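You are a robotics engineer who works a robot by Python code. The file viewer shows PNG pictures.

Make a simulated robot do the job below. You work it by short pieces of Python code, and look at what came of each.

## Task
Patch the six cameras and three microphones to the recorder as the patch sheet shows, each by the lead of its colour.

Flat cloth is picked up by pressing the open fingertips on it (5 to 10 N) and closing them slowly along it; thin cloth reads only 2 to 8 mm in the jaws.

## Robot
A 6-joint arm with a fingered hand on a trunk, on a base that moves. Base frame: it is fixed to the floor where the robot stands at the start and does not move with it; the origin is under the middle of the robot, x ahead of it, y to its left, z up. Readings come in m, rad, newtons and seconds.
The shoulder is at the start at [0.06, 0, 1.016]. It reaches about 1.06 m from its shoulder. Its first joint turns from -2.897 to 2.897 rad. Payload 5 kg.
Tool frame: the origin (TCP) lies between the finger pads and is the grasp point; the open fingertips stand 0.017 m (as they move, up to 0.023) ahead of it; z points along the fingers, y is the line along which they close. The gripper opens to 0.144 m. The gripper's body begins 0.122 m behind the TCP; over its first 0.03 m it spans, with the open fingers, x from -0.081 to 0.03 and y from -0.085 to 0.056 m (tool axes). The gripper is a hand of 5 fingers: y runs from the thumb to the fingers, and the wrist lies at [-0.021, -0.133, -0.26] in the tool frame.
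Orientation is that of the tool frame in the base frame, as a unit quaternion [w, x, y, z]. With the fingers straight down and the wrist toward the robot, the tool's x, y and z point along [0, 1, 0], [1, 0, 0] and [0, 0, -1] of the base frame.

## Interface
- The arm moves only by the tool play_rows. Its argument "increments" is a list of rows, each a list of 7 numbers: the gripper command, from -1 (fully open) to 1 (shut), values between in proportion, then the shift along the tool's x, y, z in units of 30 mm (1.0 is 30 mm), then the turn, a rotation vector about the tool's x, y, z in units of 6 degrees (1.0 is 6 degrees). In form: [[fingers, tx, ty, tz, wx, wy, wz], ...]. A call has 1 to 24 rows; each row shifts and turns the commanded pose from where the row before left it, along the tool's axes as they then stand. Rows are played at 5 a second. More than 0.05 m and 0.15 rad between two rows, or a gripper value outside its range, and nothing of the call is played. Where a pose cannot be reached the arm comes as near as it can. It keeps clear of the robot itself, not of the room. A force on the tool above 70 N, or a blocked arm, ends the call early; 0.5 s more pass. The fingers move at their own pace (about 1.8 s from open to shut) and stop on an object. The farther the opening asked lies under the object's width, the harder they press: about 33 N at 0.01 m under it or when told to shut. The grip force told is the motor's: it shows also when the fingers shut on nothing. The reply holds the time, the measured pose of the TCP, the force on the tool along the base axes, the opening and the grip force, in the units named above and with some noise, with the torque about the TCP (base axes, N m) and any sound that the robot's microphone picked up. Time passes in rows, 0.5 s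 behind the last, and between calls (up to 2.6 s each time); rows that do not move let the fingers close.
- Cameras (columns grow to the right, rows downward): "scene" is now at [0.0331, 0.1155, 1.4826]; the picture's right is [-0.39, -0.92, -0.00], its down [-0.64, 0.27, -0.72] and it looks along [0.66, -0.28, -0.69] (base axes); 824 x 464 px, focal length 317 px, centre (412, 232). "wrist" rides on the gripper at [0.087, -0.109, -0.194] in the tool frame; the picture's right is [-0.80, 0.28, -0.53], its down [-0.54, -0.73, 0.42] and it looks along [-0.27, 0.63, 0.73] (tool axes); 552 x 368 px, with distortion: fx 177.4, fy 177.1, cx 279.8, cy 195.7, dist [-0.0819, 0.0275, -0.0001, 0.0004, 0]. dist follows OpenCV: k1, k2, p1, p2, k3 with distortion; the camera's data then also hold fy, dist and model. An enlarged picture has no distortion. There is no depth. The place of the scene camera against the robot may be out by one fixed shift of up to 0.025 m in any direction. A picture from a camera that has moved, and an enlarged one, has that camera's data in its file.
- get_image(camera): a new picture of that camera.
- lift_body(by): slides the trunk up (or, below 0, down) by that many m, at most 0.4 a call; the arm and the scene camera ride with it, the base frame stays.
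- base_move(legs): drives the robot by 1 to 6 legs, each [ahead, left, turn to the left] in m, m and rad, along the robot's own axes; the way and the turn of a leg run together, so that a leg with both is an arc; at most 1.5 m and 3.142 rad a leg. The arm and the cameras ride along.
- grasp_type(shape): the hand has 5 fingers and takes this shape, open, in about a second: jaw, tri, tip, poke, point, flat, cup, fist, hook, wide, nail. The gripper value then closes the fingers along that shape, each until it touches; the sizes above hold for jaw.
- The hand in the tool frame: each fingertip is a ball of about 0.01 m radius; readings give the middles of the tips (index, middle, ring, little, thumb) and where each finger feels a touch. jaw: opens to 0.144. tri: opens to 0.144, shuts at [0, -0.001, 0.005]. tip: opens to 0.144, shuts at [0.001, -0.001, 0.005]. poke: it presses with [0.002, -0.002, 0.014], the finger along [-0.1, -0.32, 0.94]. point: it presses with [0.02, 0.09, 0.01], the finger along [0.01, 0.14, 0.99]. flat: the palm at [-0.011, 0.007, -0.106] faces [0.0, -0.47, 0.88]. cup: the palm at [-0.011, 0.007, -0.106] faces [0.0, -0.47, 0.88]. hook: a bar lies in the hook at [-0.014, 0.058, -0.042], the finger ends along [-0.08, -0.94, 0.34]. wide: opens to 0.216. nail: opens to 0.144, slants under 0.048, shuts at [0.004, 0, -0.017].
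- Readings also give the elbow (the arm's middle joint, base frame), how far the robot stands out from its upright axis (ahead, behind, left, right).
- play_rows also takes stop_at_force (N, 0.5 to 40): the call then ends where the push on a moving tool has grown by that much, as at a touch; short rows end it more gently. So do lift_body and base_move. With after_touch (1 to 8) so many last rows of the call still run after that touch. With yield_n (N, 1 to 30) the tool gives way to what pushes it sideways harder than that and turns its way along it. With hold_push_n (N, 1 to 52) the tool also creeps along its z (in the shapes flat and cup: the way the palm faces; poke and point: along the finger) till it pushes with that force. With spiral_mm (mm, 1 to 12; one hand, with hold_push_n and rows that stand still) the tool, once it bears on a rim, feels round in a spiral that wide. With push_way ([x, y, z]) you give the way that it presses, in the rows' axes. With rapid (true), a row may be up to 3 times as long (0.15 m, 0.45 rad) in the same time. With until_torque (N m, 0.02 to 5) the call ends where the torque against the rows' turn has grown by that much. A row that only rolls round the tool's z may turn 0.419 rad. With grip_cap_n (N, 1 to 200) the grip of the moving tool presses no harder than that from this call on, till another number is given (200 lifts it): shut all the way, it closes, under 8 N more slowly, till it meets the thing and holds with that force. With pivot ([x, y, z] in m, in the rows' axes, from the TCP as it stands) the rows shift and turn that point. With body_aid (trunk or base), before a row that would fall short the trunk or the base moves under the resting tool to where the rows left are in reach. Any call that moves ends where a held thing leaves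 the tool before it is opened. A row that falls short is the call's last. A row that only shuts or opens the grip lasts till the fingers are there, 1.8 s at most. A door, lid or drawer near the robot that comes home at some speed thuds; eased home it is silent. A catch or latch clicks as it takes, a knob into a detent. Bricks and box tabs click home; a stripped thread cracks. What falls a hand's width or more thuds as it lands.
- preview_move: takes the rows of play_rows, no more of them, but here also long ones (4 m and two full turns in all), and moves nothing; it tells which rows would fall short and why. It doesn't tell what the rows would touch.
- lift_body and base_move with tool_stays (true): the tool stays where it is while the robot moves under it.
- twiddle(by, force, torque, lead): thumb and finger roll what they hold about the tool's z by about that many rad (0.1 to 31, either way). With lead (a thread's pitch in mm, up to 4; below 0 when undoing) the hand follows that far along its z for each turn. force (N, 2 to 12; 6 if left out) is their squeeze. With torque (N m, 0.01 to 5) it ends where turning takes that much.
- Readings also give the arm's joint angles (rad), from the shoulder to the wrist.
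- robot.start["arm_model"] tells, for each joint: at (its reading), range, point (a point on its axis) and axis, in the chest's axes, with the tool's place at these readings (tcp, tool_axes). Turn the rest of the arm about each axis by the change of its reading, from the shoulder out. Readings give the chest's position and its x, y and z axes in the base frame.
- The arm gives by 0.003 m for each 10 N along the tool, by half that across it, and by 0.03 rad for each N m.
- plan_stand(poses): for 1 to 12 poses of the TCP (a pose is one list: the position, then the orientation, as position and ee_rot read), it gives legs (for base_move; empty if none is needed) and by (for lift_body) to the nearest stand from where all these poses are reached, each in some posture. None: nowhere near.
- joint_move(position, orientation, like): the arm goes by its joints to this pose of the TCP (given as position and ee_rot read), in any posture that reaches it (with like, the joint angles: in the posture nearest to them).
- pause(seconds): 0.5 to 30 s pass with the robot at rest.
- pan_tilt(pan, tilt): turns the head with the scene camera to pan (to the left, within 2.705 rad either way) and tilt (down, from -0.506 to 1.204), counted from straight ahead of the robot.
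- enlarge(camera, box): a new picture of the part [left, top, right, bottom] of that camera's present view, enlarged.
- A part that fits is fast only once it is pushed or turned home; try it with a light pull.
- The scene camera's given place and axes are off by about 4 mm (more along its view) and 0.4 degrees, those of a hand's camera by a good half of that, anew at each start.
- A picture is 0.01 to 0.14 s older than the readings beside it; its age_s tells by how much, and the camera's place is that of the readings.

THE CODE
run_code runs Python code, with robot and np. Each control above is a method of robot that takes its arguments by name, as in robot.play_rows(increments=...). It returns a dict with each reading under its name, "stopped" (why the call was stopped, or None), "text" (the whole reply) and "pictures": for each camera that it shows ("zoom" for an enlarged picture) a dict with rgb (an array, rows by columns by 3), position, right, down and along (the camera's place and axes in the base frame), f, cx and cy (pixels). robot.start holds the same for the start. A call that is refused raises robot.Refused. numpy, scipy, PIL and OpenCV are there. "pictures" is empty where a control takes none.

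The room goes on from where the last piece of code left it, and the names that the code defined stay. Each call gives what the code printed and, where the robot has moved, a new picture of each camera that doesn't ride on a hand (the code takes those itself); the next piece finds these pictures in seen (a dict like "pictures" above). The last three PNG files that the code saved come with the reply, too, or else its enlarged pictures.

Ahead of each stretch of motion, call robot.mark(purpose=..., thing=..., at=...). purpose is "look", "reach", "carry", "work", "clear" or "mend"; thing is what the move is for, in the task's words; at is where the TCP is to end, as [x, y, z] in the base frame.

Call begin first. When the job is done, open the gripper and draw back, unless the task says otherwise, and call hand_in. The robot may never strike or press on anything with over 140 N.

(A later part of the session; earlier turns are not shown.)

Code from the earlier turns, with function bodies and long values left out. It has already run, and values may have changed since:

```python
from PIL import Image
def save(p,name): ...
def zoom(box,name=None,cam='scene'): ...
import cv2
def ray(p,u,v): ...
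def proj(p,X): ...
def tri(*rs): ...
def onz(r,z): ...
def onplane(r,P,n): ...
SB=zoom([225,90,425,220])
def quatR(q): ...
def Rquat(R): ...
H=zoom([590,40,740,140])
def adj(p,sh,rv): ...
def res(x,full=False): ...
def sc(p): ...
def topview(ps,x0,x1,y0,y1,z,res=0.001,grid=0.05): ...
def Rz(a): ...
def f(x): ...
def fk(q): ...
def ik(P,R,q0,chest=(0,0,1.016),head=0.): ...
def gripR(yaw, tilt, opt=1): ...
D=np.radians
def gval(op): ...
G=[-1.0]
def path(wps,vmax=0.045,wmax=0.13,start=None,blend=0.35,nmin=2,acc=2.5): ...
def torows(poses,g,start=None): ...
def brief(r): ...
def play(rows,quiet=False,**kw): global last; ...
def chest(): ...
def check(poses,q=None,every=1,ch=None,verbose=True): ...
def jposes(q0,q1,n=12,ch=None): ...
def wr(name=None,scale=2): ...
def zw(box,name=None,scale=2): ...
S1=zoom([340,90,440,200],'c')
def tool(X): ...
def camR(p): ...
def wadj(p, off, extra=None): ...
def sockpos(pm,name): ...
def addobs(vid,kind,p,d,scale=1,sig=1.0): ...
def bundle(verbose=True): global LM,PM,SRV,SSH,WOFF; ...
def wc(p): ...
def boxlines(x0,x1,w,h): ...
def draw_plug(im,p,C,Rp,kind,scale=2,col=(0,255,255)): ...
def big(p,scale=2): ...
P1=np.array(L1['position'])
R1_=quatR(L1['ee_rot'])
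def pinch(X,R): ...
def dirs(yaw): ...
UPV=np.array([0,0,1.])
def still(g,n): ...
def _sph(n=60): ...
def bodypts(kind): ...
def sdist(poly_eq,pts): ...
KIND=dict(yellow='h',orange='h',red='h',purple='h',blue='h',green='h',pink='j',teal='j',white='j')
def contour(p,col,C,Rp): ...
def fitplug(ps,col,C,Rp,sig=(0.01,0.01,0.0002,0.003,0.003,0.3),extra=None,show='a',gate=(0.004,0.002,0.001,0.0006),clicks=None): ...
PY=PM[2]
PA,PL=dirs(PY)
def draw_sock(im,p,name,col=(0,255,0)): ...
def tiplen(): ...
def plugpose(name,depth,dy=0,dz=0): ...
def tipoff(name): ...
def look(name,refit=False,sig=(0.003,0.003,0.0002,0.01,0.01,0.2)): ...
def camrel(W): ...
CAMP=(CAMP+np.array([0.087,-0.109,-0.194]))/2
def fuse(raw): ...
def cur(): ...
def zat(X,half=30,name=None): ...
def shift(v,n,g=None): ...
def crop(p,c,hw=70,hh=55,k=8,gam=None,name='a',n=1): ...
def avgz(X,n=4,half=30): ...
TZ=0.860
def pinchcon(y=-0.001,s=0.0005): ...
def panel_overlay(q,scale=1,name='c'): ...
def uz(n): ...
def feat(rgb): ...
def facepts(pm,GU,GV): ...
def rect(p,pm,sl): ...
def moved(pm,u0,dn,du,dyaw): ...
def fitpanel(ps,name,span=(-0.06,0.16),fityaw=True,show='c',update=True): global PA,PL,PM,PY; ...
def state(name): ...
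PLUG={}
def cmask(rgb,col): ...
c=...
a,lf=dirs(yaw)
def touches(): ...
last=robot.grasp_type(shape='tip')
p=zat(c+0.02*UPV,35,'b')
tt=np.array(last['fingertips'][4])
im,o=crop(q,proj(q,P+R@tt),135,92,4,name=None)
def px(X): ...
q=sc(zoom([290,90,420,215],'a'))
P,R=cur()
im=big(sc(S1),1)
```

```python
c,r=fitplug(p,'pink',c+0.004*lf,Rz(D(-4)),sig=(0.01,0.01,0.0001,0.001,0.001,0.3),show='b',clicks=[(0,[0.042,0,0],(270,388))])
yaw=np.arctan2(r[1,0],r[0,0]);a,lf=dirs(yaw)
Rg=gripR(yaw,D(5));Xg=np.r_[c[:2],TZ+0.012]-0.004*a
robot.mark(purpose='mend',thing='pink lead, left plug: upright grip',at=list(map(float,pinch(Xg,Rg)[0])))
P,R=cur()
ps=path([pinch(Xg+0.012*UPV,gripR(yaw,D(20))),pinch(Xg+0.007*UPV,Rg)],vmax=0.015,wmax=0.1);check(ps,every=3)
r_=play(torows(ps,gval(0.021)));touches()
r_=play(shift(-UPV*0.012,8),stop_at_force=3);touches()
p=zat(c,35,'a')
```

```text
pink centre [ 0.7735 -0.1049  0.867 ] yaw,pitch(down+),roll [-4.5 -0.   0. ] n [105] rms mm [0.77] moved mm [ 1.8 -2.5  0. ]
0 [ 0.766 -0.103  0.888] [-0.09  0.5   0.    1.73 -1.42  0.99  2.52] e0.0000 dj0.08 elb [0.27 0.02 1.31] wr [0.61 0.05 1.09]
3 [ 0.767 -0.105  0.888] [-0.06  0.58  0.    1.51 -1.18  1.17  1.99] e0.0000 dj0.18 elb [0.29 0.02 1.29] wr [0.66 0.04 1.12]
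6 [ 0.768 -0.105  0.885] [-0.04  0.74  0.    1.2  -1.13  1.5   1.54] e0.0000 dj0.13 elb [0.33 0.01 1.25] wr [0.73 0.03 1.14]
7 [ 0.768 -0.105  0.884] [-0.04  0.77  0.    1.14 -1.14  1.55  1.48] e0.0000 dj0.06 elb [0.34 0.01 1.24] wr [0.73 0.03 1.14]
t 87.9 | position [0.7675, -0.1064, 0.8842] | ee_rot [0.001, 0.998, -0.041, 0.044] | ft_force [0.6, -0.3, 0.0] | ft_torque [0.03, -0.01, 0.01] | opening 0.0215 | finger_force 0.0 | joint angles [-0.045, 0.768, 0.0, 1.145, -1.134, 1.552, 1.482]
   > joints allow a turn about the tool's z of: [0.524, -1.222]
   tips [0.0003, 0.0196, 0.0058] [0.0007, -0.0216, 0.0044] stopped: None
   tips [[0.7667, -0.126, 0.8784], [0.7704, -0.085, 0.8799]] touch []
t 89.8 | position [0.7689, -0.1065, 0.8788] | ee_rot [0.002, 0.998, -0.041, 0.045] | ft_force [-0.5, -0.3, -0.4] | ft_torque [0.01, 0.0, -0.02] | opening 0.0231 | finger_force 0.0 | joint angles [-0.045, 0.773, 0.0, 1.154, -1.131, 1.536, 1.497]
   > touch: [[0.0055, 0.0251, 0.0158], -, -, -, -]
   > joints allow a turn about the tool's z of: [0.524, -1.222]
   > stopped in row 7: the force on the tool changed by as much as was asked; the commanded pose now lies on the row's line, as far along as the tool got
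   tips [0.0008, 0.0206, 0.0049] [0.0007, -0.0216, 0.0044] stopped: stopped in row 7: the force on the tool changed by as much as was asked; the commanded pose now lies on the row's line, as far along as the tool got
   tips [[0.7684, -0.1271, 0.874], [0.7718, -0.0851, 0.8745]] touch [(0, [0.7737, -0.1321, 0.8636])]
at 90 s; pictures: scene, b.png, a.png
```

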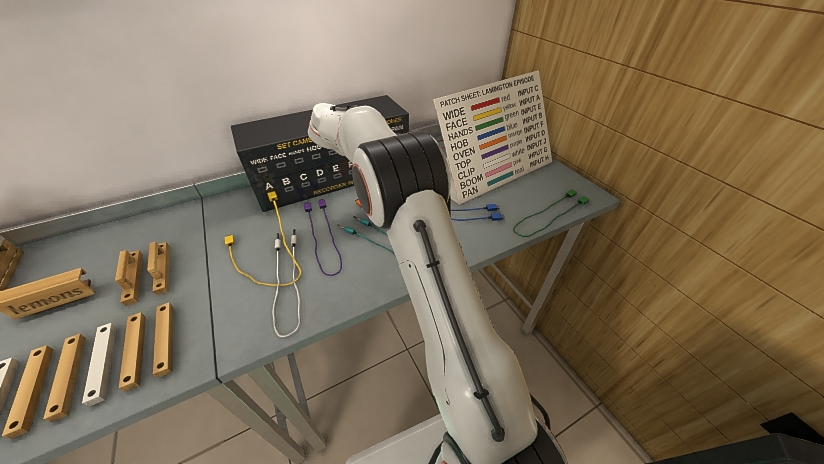

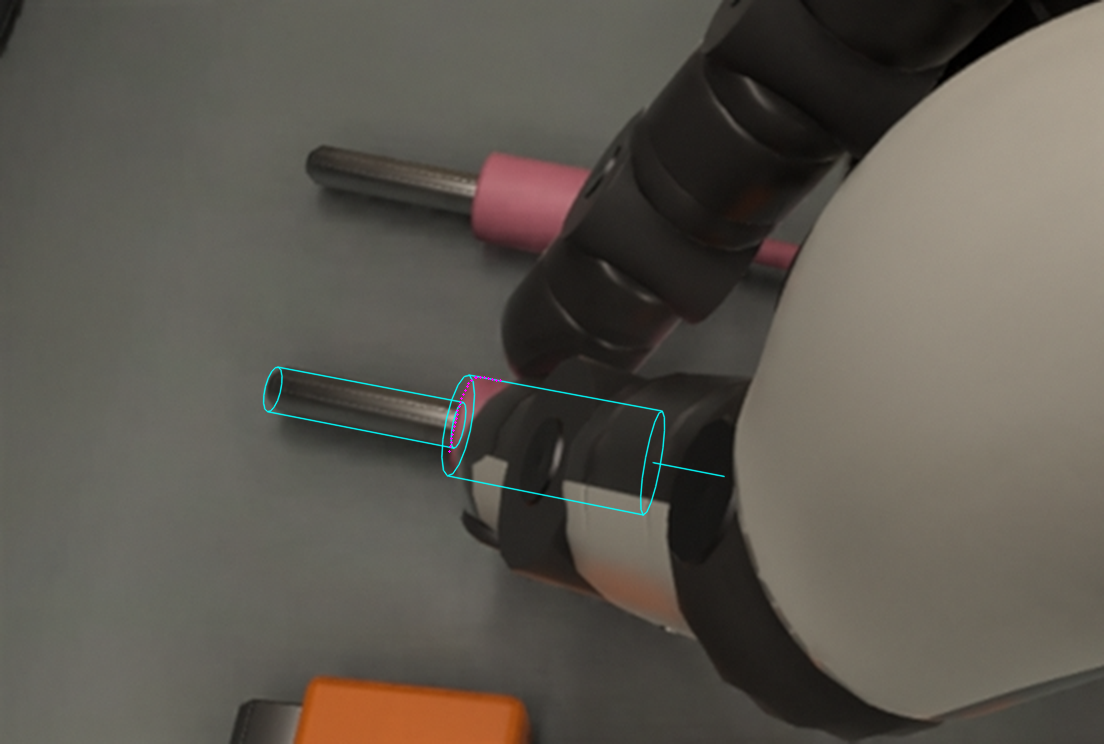

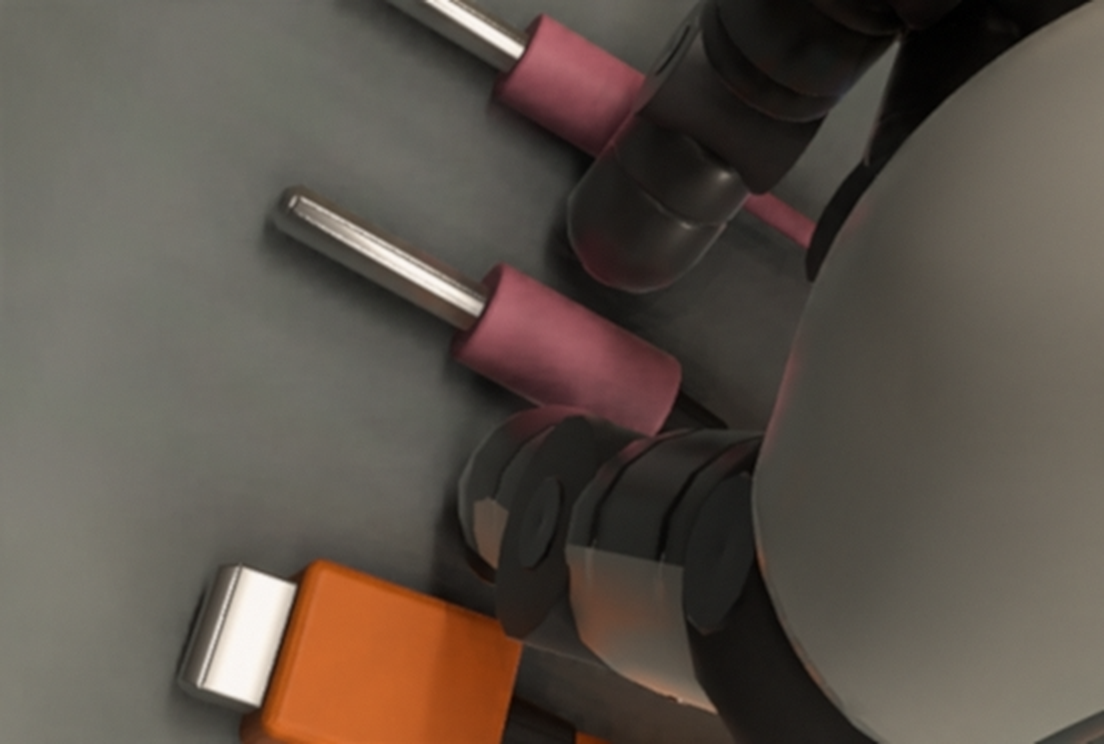

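```python
r_=play(shift(lf*0.002,1)+shift(-UPV*0.007,5),stop_at_force=5);touches()
p=zat(c,35,'a')
```

```text
t 91.1 | position [0.769, -0.1048, 0.8781] | ee_rot [0.002, 0.998, -0.041, 0.045] | ft_force [-0.2, -0.7, 0.5] | ft_torque [-0.02, -0.01, -0.01] | opening 0.0217 | finger_force 0.0 | joint angles [-0.047, 0.773, 0.0, 1.154, -1.133, 1.539, 1.497]
   > touch: [[0.004, 0.0222, 0.0183], -, -, -, -]
   > joints allow a turn about the tool's z of: [0.524, -1.222]
   > stopped in row 4: the force on the tool changed by as much as was asked; the commanded pose now lies on the row's line, as far along as the tool got
   tips [0.0, 0.0211, 0.0054] [0.0007, -0.0216, 0.0044] stopped: stopped in row 4: the force on the tool changed by as much as was asked; the commanded pose now lies on the row's line, as far along as the tool got
   tips [[0.7678, -0.1259, 0.8727], [0.7719, -0.0834, 0.8738]] touch [(0, [0.7728, -0.1274, 0.8602])]
at 91 s; pictures: scene, a.png
```

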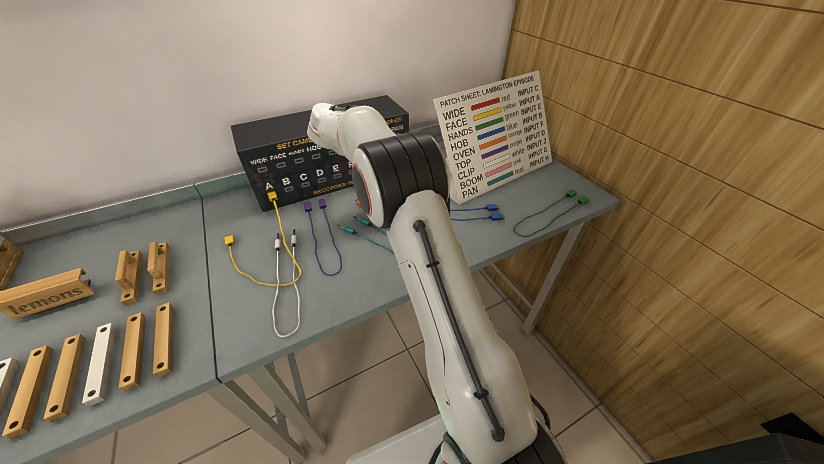

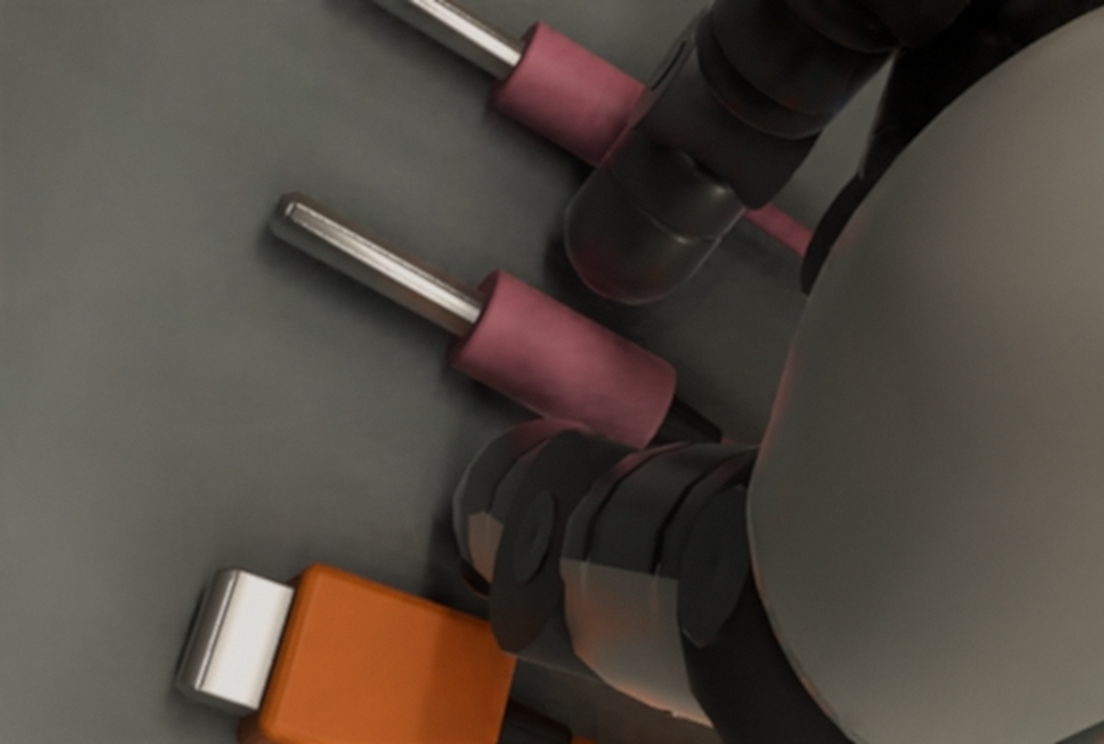

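```python
r_=play(still(1,3),grip_cap_n=5,hold_push_n=4);touches()
p0=zat(c,35,'a')
robot.mark(purpose='carry',thing='pink lead, left plug',at=[0.76,-0.1,0.9])
r_=play(shift(UPV*0.02-a*0.004,4));touches()
p=zat(c+0.02*UPV,35,'b')
```

```text
t 93.2 | position [0.7695, -0.1044, 0.8775] | ee_rot [0.002, 0.998, -0.04, 0.046] | ft_force [-0.6, 0.0, 3.3] | ft_torque [0.0, -0.01, -0.02] | opening 0.0072 | finger_force 4.8 | joint angles [-0.047, 0.775, 0.0, 1.15, -1.133, 1.538, 1.497]
   > mean force: [-0.39, -0.53, 3.92]
   > touch: [[0.0028, 0.0059, 0.0103], -, -, -, [0.0001, -0.0074, 0.0071]]
   > joints allow a turn about the tool's z of: [0.524, -1.222]
   tips [0.0023, 0.0123, 0.0066] [0.0001, -0.016, 0.0046] stopped: None
   tips [[0.7714, -0.1169, 0.8711], [0.7713, -0.0885, 0.8729]] touch [(0, [0.7728, -0.1106, 0.8675]), (4, [0.7708, -0.0971, 0.8704])]
t 94.3 | position [0.7652, -0.1037, 0.8955] | ee_rot [0.001, 0.998, -0.04, 0.045] | ft_force [0.4, 0.1, 0.1] | ft_torque [0.02, 0.02, -0.03] | opening 0.0072 | finger_force 5.0 | joint angles [-0.049, 0.747, 0.0, 1.15, -1.138, 1.567, 1.468]
   > touch: [[0.001, 0.0048, 0.0084], -, -, -, [0.0003, -0.0077, 0.0081]]
   > joints allow a turn about the tool's z of: [0.524, -1.222]
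   tips [0.0023, 0.0123, 0.0066] [0.0001, -0.016, 0.0046] stopped: None
   tips [[0.7671, -0.1162, 0.8891], [0.767, -0.0878, 0.891]] touch [(0, [0.7666, -0.1086, 0.8872]), (4, [0.7668, -0.0961, 0.8875])]
at 94 s; pictures: scene, a.png, b.png
```

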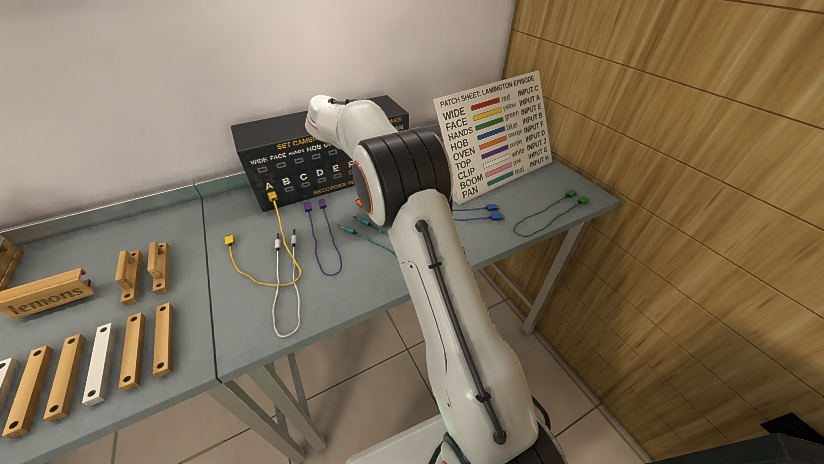

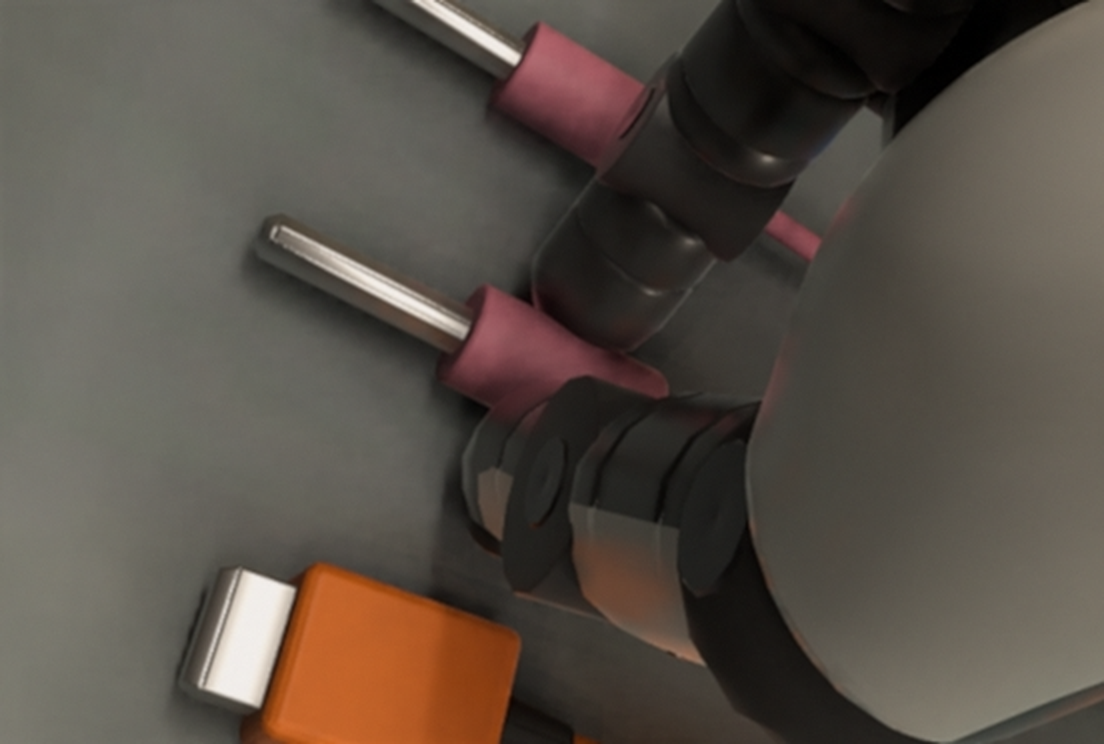

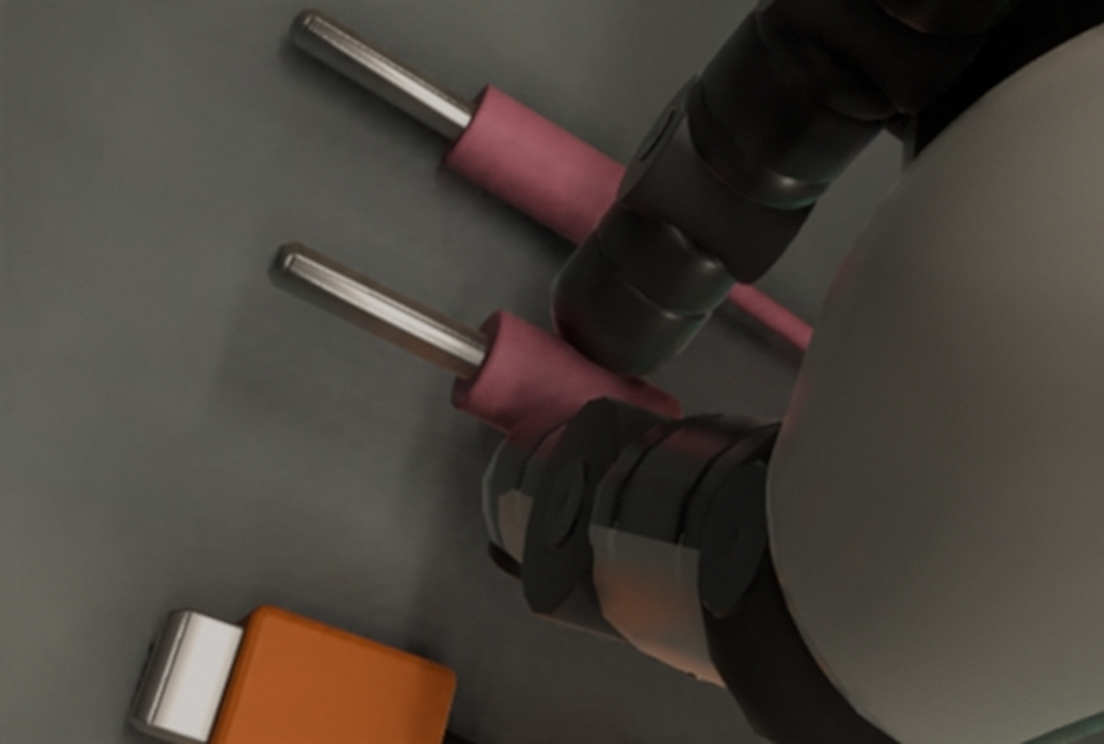

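```python
P,R=cur();zg=0.8775
Xp=np.array([0.535,-0.225,0])
robot.mark(purpose='carry',thing='pink lead, second plug laid aside until the lower row is in',at=[0.535,-0.225,zg])
def at(x,y,z,yaw,tilt): return (np.array([x,y,z]),gripR(D(yaw),D(tilt)))
ps=path([at(0.73,-0.11,0.925,-15,5),at(0.63,-0.18,0.925,-65,5),at(0.545,-0.222,0.905,-102,5),at(0.535,-0.225,zg+0.005,-105,5)],vmax=0.03,wmax=0.12)
print(check(ps,every=4)[1:])
print(robot.preview_move(increments=torows(ps,1))['text'][:200])
```

```text
0 [ 0.756 -0.105  0.903] [-0.05  0.73  0.    1.16 -1.15  1.61  1.48] e0.0000 dj0.04 elb [0.33 0.01 1.25] wr [0.73 0.03 1.16]
4 [ 0.695 -0.135  0.925] [ 0.    0.72  0.    1.13 -1.22  1.97  1.6 ] e0.0000 dj0.08 elb [0.32 0.   1.26] wr [0.73 0.   1.18]
8 [ 0.641 -0.172  0.924] [ 0.1   0.75  0.    1.09 -1.25  2.25  1.73] e0.0000 dj0.06 elb [ 0.33 -0.03  1.25] wr [ 0.73 -0.07  1.18]
12 [ 0.581 -0.204  0.914] [ 0.23  0.73  0.    1.14 -1.16  2.38  1.97] e0.0000 dj0.07 elb [ 0.32 -0.06  1.25] wr [ 0.71 -0.15  1.17]
16 [ 0.535 -0.225  0.882] [ 0.34  0.7   0.    1.27 -0.95  2.29  2.27] e0.0000 dj0.05 elb [ 0.3  -0.08  1.26] wr [ 0.68 -0.22  1.14]
(np.float64(2.786883475807764e-09), np.float64(0.09761921302799603))
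every row is in reach
fingertips at the last pose, as now bent (base frame): [[0.522, -0.224, 0.877], [0.544, -0.208, 0.962], [0.554, -0.185, 0.969], [0.558, -0.169, 0.976], [0.55, -0.229, 0.879]]
at 94 s; pictures: scene
```

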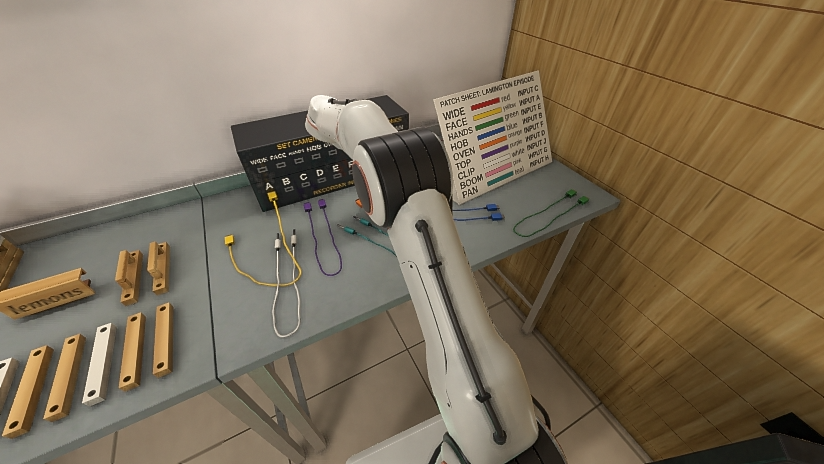

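```python
from scipy.spatial import cKDTree
HS=np.array([[0,0.02,0.005,.011],[0,-0.022,0.004,.011],[0.003,0.033,-0.015,.012],[0.006,0.045,-0.042,.013],[0.008,0.043,-0.066,.013],[0.009,0.04,-0.09,.016],[-0.016,0.03,-0.045,.013],[-0.039,0.028,-0.052,.013],[-0.06,0.02,-0.07,.013],[-0.016,0.04,-0.09,.015],[-0.04,0.036,-0.095,.015],[-0.064,0.03,-0.105,.015],
 [0.003,-0.04,-0.023,.013],[0.008,-0.05,-0.065,.017],[0.008,-0.045,-0.1,.026],[-0.05,0,-0.125,.033],[-0.025,0,-0.125,.033],[0,0,-0.125,.033],[-0.022,-0.04,-0.155,.042],[-0.021,-0.08,-0.19,.048],[-0.021,-0.133,-0.26,.075],[0.090,-0.117,-0.203,.026]])
HN=['itip','ttip','iDIP','iPIP','iprox','iMCP','mPIP','rPIP','lPIP','mMCP','rMCP','lMCP','tIP','tMCP','thenar','palm','palm','palm','heel','flange','wrist','camera']
def quad(a,b,c,d,st=0.005):
    a,b,c,d=map(np.array,(a,b,c,d));n=int(max(np.linalg.norm(b-a),np.linalg.norm(c-d))/st)+2;m=int(max(np.linalg.norm(d-a),np.linalg.norm(c-b))/st)+2
    u,v=np.meshgrid(np.linspace(0,1,n),np.linspace(0,1,m));u=u.reshape(-1,1);v=v.reshape(-1,1)
    return (a*(1-u)+b*u)*(1-v)+(d*(1-u)+c*u)*v
sBL,sBR,sTL,sTR=map(np.array,([0.661,-0.290,TZ],[0.742,-0.703,TZ],[0.8044,-0.2605,1.1242],[0.8851,-0.6729,1.1243]));sFL,sFR=np.array([0.8445,-0.254,TZ]),np.array([0.926,-0.666,TZ])
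pts=[quad(sBL,sBR,sTR,sTL),quad(sBL,sBR,sFR,sFL)]
for f in (0.18,0.82):
    b=sBL+(sBR-sBL)*f;t=sTL+(sTR-sTL)*f;ft=sFL+(sFR-sFL)*f;t=b+(t-b)*0.72;pts.append(quad(b,ft,t,t))
OB={'sheet':cKDTree(np.concatenate(pts))}
def F(u,z,d=0): return facepts(PM,np.array(u),np.array(z))+PA*d
u0,u1,zt,dp=-0.04,0.437,1.06,0.16
OB['panel']=cKDTree(np.concatenate([quad(F(u0,TZ),F(u1,TZ),F(u1,zt),F(u0,zt)),quad(F(u0,zt),F(u1,zt),F(u1,zt,dp),F(u0,zt,dp)),quad(F(u0,TZ),F(u0,TZ,dp),F(u0,zt,dp),F(u0,zt)),quad(F(u1,TZ),F(u1,TZ,dp),F(u1,zt,dp),F(u1,zt))]))
TA,TL=dirs(D(4.8));CORNER=np.array([1.093,-0.703,0])
def clearance(poses,q=None,ch=None,pr=True):
    q=np.array(last['joint angles']) if q is None else np.array(q);c,h=chest() if ch is None else ch;best={};we=0;mj=0;qs=[]
    for i,(P,R) in enumerate(poses):
        q2,e,pts=ik(P,R,q,c,h);mj=max(mj,np.abs(q2-q).max()) if i else 0;q=q2;we=max(we,e);qs.append(q)
        X=HS[:,:3]@R.T+P;rad=HS[:,3];fa=np.array([pts[5]*(1-u)+pts[3]*u for u in(0.2,0.4,0.6,0.8,1.0)])
        X=np.r_[X,fa];rad=np.r_[rad,0.058,0.06,0.065,0.075,0.09];nm=HN+['fore']*4+['elbow']
        ds={k:t.query(X)[0]-rad for k,t in OB.items()}
        ds['backwall']=np.where(X[:,2]>0.91+rad,0.012,0)-(X-CORNER)@TA-rad;ds['sidewall']=(X-CORNER)@TL+0.005-rad
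        tb=X[:,2]-TZ-rad;tb[:2]=1;ds['table']=tb
        for k,d in ds.items():
            j=int(d.argmin())
            if k not in best or d[j]<best[k][0]: best[k]=(round(float(d[j]),3),nm[j],i)
    qs=np.array(qs)
    if pr: print('ikerr %.4f maxdj %.2f'%(we,mj),'q',q.round(2),'j2min %.2f'%qs[:,1].min(),{k:v for k,v in best.items() if v[0]<0.06})
    return best,we,q
clearance(ps)
r_=play(torows(ps,1));touches()
if not r_['stopped']:
    r_=play(shift(-UPV*0.009,6),stop_at_force=2);touches()
W=wr('a')
```

```text
ikerr 0.0000 maxdj 0.10 q [ 0.34  0.7   0.    1.27 -0.95  2.29  2.27] j2min 0.70 {'sheet': (0.042, 'camera', 10), 'panel': (0.035, 'camera', 0), 'table': (0.026, 'iDIP', 16)}
t 98.1 | position [0.534, -0.2253, 0.8843] | ee_rot [-0.037, -0.606, 0.794, -0.028] | ft_force [0.1, 0.3, 0.1] | ft_torque [0.02, 0.01, 0.03] | opening 0.007 | finger_force 4.7 | joint angles [0.34, 0.695, 0.0, 1.267, -0.958, 2.293, 2.272]
   > touch: [[0.0017, 0.0056, 0.0081], -, -, -, [-0.0004, -0.0064, 0.0073]]
   > joints allow a turn about the tool's z of: [0.698, -2.793]
   tips [0.0008, 0.0125, 0.0061] [0.0003, -0.015, 0.0043] stopped: None
   tips [[0.5216, -0.2233, 0.8783], [0.5483, -0.2299, 0.88]] touch [(0, [0.528, -0.2262, 0.8764]), (4, [0.5401, -0.2273, 0.877])]
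t 99.7 | position [0.535, -0.226, 0.8792] | ee_rot [-0.038, -0.607, 0.793, -0.027] | ft_force [0.4, -0.1, 1.2] | ft_torque [0.02, 0.01, -0.02] | opening 0.0071 | finger_force 5.2 | joint angles [0.34, 0.7, 0.0, 1.272, -0.946, 2.276, 2.283]
   > touch: [[0.0006, 0.0054, 0.0083], -, -, -, [0.0005, -0.0063, 0.0065]]
   > joints allow a turn about the tool's z of: [0.698, -2.793]
   > stopped in row 6: the force on the tool changed by as much as was asked; the commanded pose now lies on the row's line, as far along as the tool got
   tips [0.0021, 0.0119, 0.0066] [0.0003, -0.015, 0.0043] stopped: stopped in row 6: the force on the tool changed by as much as was asked; the commanded pose now lies on the row's line, as far along as the tool got
   tips [[0.5228, -0.2255, 0.8729], [0.5493, -0.2306, 0.8749]] touch [(0, [0.5294, -0.2259, 0.871]), (4, [0.5408, -0.2287, 0.8728])]
at 100 s; pictures: scene, a.png
```

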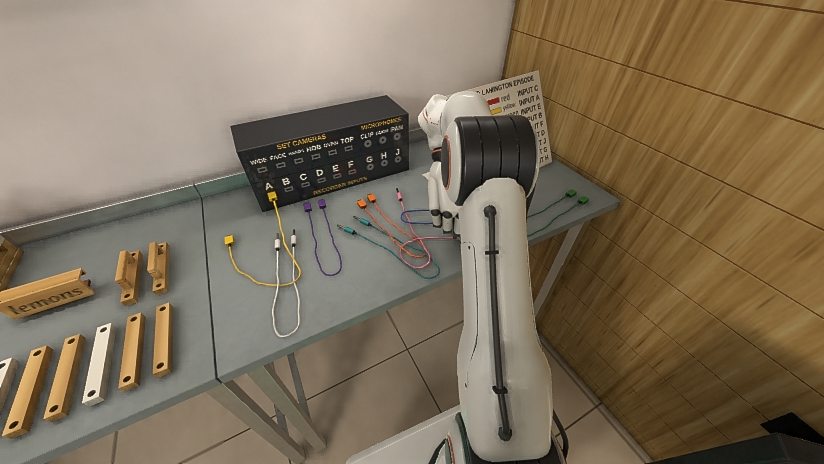

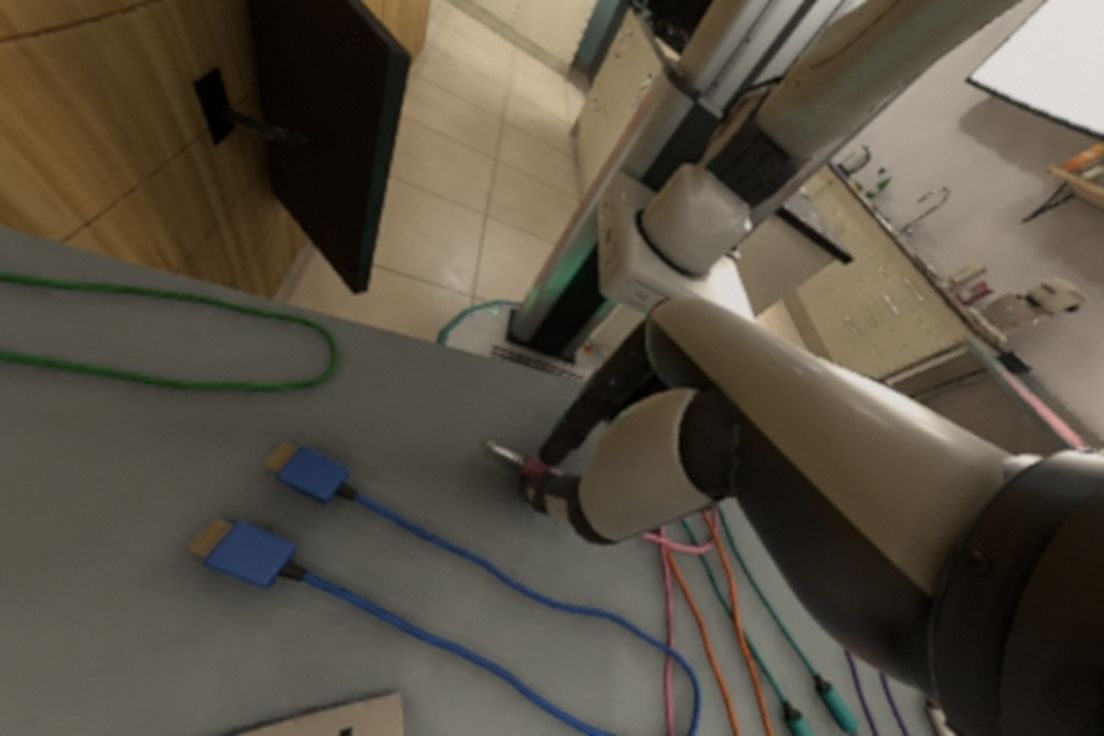

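```python
def scenemap(name='a',boxes=([200,180,400,350],[300,165,480,290],[440,150,630,260]),ext=(0.38,0.92,-0.75,0.45),res=0.0009):
    ps=[sc(robot.get_image(camera='scene')['pictures']['scene'])]+[sc(zoom(b)) for b in boxes]
    Image.fromarray(topview(ps,*ext,TZ+0.005,res=res,grid=0.05)).save(name+'.png');return ps
ps_=scenemap('a',ext=(0.38,0.92,-0.3,0.45),res=0.0006)
q=sc(zoom([225,90,425,220]));fitpanel(q,'E',span=(-0.25,0.25),show=None,update=False);fitpanel(sc(SB),'E',span=(-0.25,0.25),show=None,update=False)
robot.mark(purpose='clear',thing='pink lead, second plug',at=[0.54,-0.22,0.92])
r_=play(still(gval(0.021),1));
p=zat(cur()[0],40,'b')
```

```text
panel fit at E back -2.2 left 0.4 mm, yaw 4.67 deg, corr 0.95
panel fit at E back -3.0 left -0.1 mm, yaw 4.95 deg, corr 0.99
t 101.2 | position [0.535, -0.226, 0.879] | ee_rot [-0.037, -0.607, 0.793, -0.027] | ft_force [0.1, -0.2, 0.2] | ft_torque [0.0, -0.03, 0.02] | opening 0.022 | finger_force 0.0 | joint angles [0.34, 0.7, 0.0, 1.272, -0.946, 2.274, 2.285]
   > mean force: [-0.11, 0.06, 0.47]
   > joints allow a turn about the tool's z of: [0.698, -2.793]
   tips [0.0007, 0.0207, 0.006] [0.0001, -0.0222, 0.0041] stopped: None
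at 101 s; pictures: scene, a.png, b.png
```

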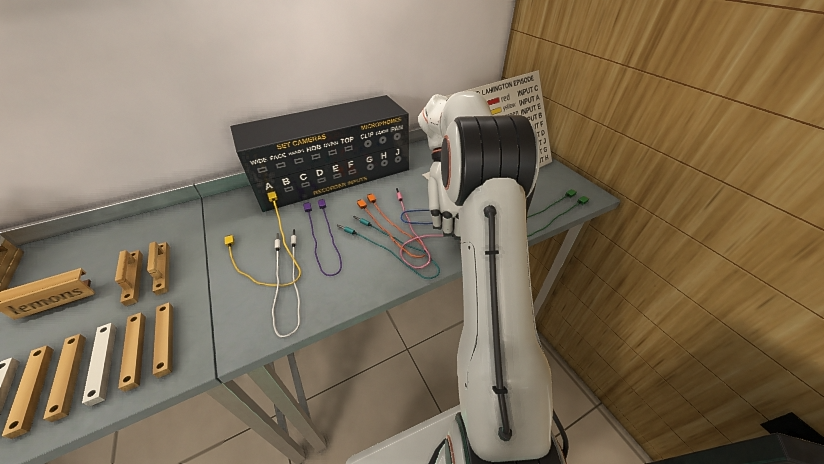

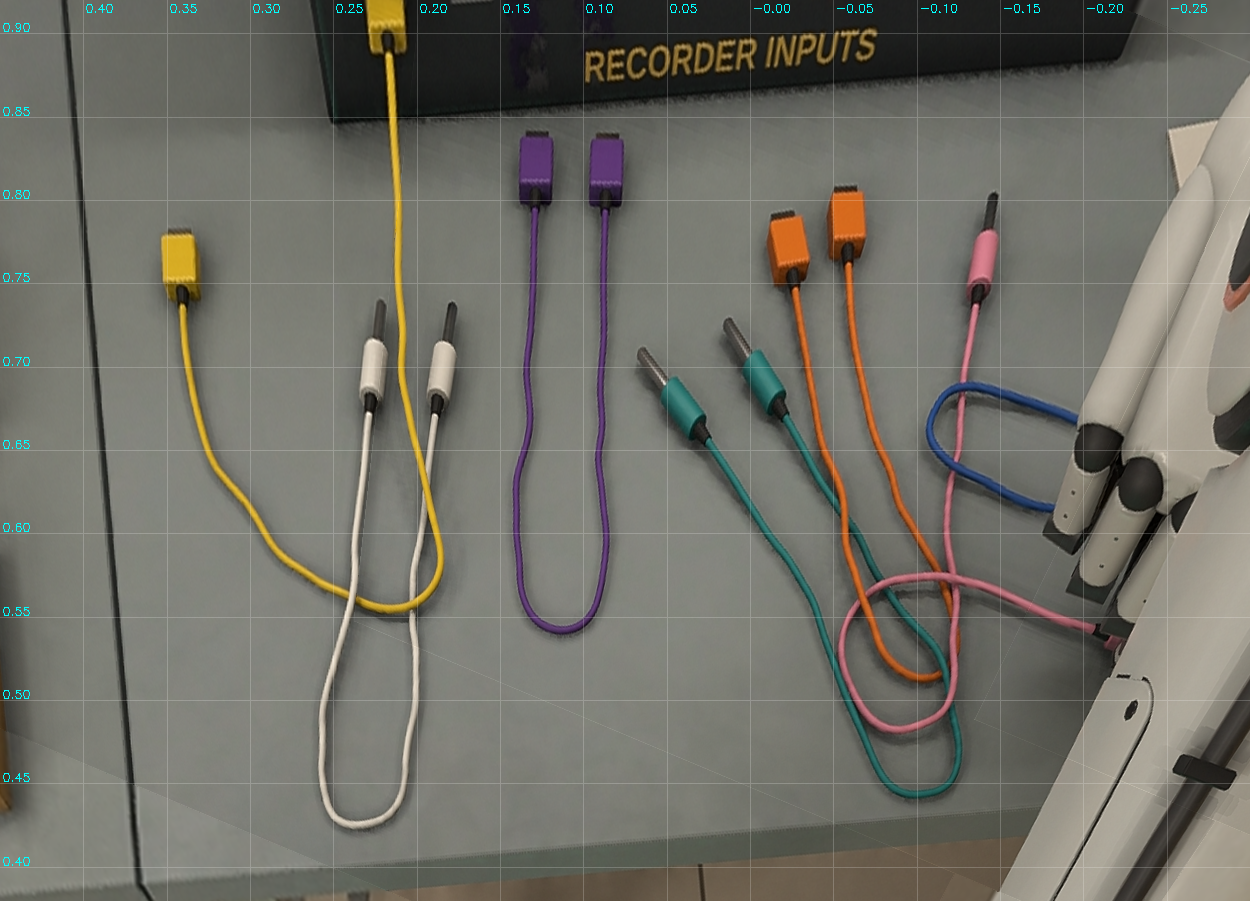

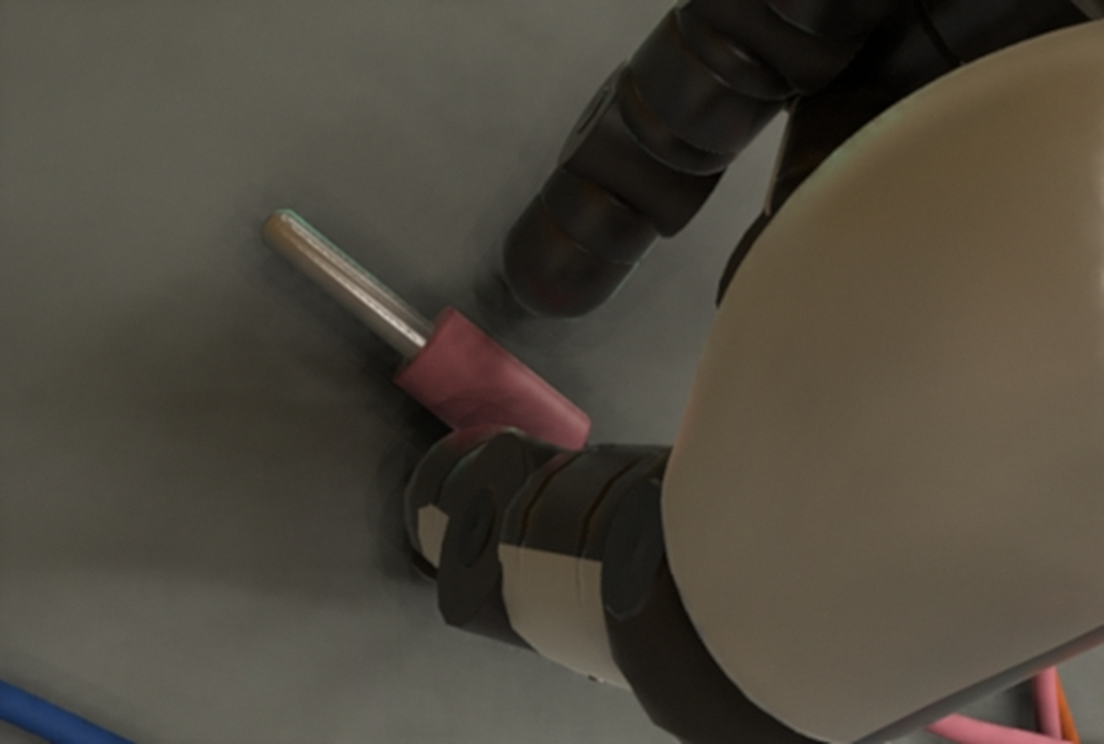

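```python
OPEN={'j':0.021,'h':0.026};ZC={'j':0.007,'h':0.006}
def yawof(r): return float(np.arctan2(r[1,0],r[0,0]))
def hoverpose(C,yaw,tilt,h=0.04):
    a,lf=dirs(yaw);return pinch(np.r_[C[:2],TZ+0.012+h]+lf*0.3*h-a*(0.25*h+h*np.tan(tilt)*0.4),gripR(yaw,tilt))
def go(wps,g=None,force=False,vmax=0.04,wmax=0.13,minclear=0.004,**kw):
    ps=path(wps,vmax=vmax,wmax=wmax);best,we,q=clearance(ps)
    if not force and (we>0.002 or min(v[0] for v in best.values())<minclear): raise RuntimeError('path not clear')
    return play(torows(ps,G[0] if g is None else g),**kw)
def flat(p,col,C,yaw,z=None,**kw):
    C=np.r_[C[:2],(TZ+ZC[KIND[col]]) if z is None else z]
    return fitplug(p,col,C,Rz(yaw),sig=(0.01,0.01,0.0001,0.001,0.001,0.3),**kw)
P,R=cur();C=np.array([0.762,-0.139,TZ+0.007]);yaw=D(-9)
robot.mark(purpose='reach',thing='pink lead, first plug',at=list(map(float,C+[0,0,0.01])))
go([(P+0.035*UPV,R),at(0.63,-0.175,0.935,-60,5),hoverpose(C,yaw,D(5))])
p=zat(C+0.008*PA,42,'b');c,r=flat(p,'pink',C,yaw)
po=zat(np.array([0.775,-0.04,TZ]),45);PLUG['orR']=flat(po,'orange',np.array([0.783,-0.057]),D(3),show='c');PLUG['orL']=flat(po,'orange',np.array([0.768,-0.022]),D(12),show=None)
```

```text
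ikerr 0.0000 maxdj 0.09 q [-0.02  0.72  0.    1.14 -1.16  1.64  1.45] j2min 0.68 {'sheet': (0.052, 'camera', 5), 'panel': (0.048, 'camera', 15), 'table': (0.037, 'iDIP', 0)}
t 104.9 | position [0.7518, -0.1251, 0.9155] | ee_rot [0.002, 0.996, -0.078, 0.042] | ft_force [0.8, -0.3, -0.9] | ft_torque [0.09, 0.01, 0.03] | opening 0.0216 | finger_force 0.1 | joint angles [-0.017, 0.723, 0.0, 1.138, -1.155, 1.648, 1.443]
   > joints allow a turn about the tool's z of: [0.524, -1.222]
   tips [0.0007, 0.0207, 0.006] [0.0001, -0.0222, 0.0041] stopped: None
pink centre [ 0.7584 -0.1393  0.867 ] yaw,pitch(down+),roll [-8.7 -0.  -0. ] n [317] rms mm [0.33] moved mm [-3.5 -0.8 -0. ]
orange centre [ 0.7836 -0.0585  0.866 ] yaw,pitch(down+),roll [3.2 0.  0. ] n [432] rms mm [0.1] moved mm [ 0.5 -1.6  0. ]
orange centre [ 0.7671 -0.0238  0.866 ] yaw,pitch(down+),roll [10.5  0.  -0. ] n [462] rms mm [0.09] moved mm [-1.3 -1.6  0. ]
at 105 s; pictures: scene, b.png, a.png, c.png
```

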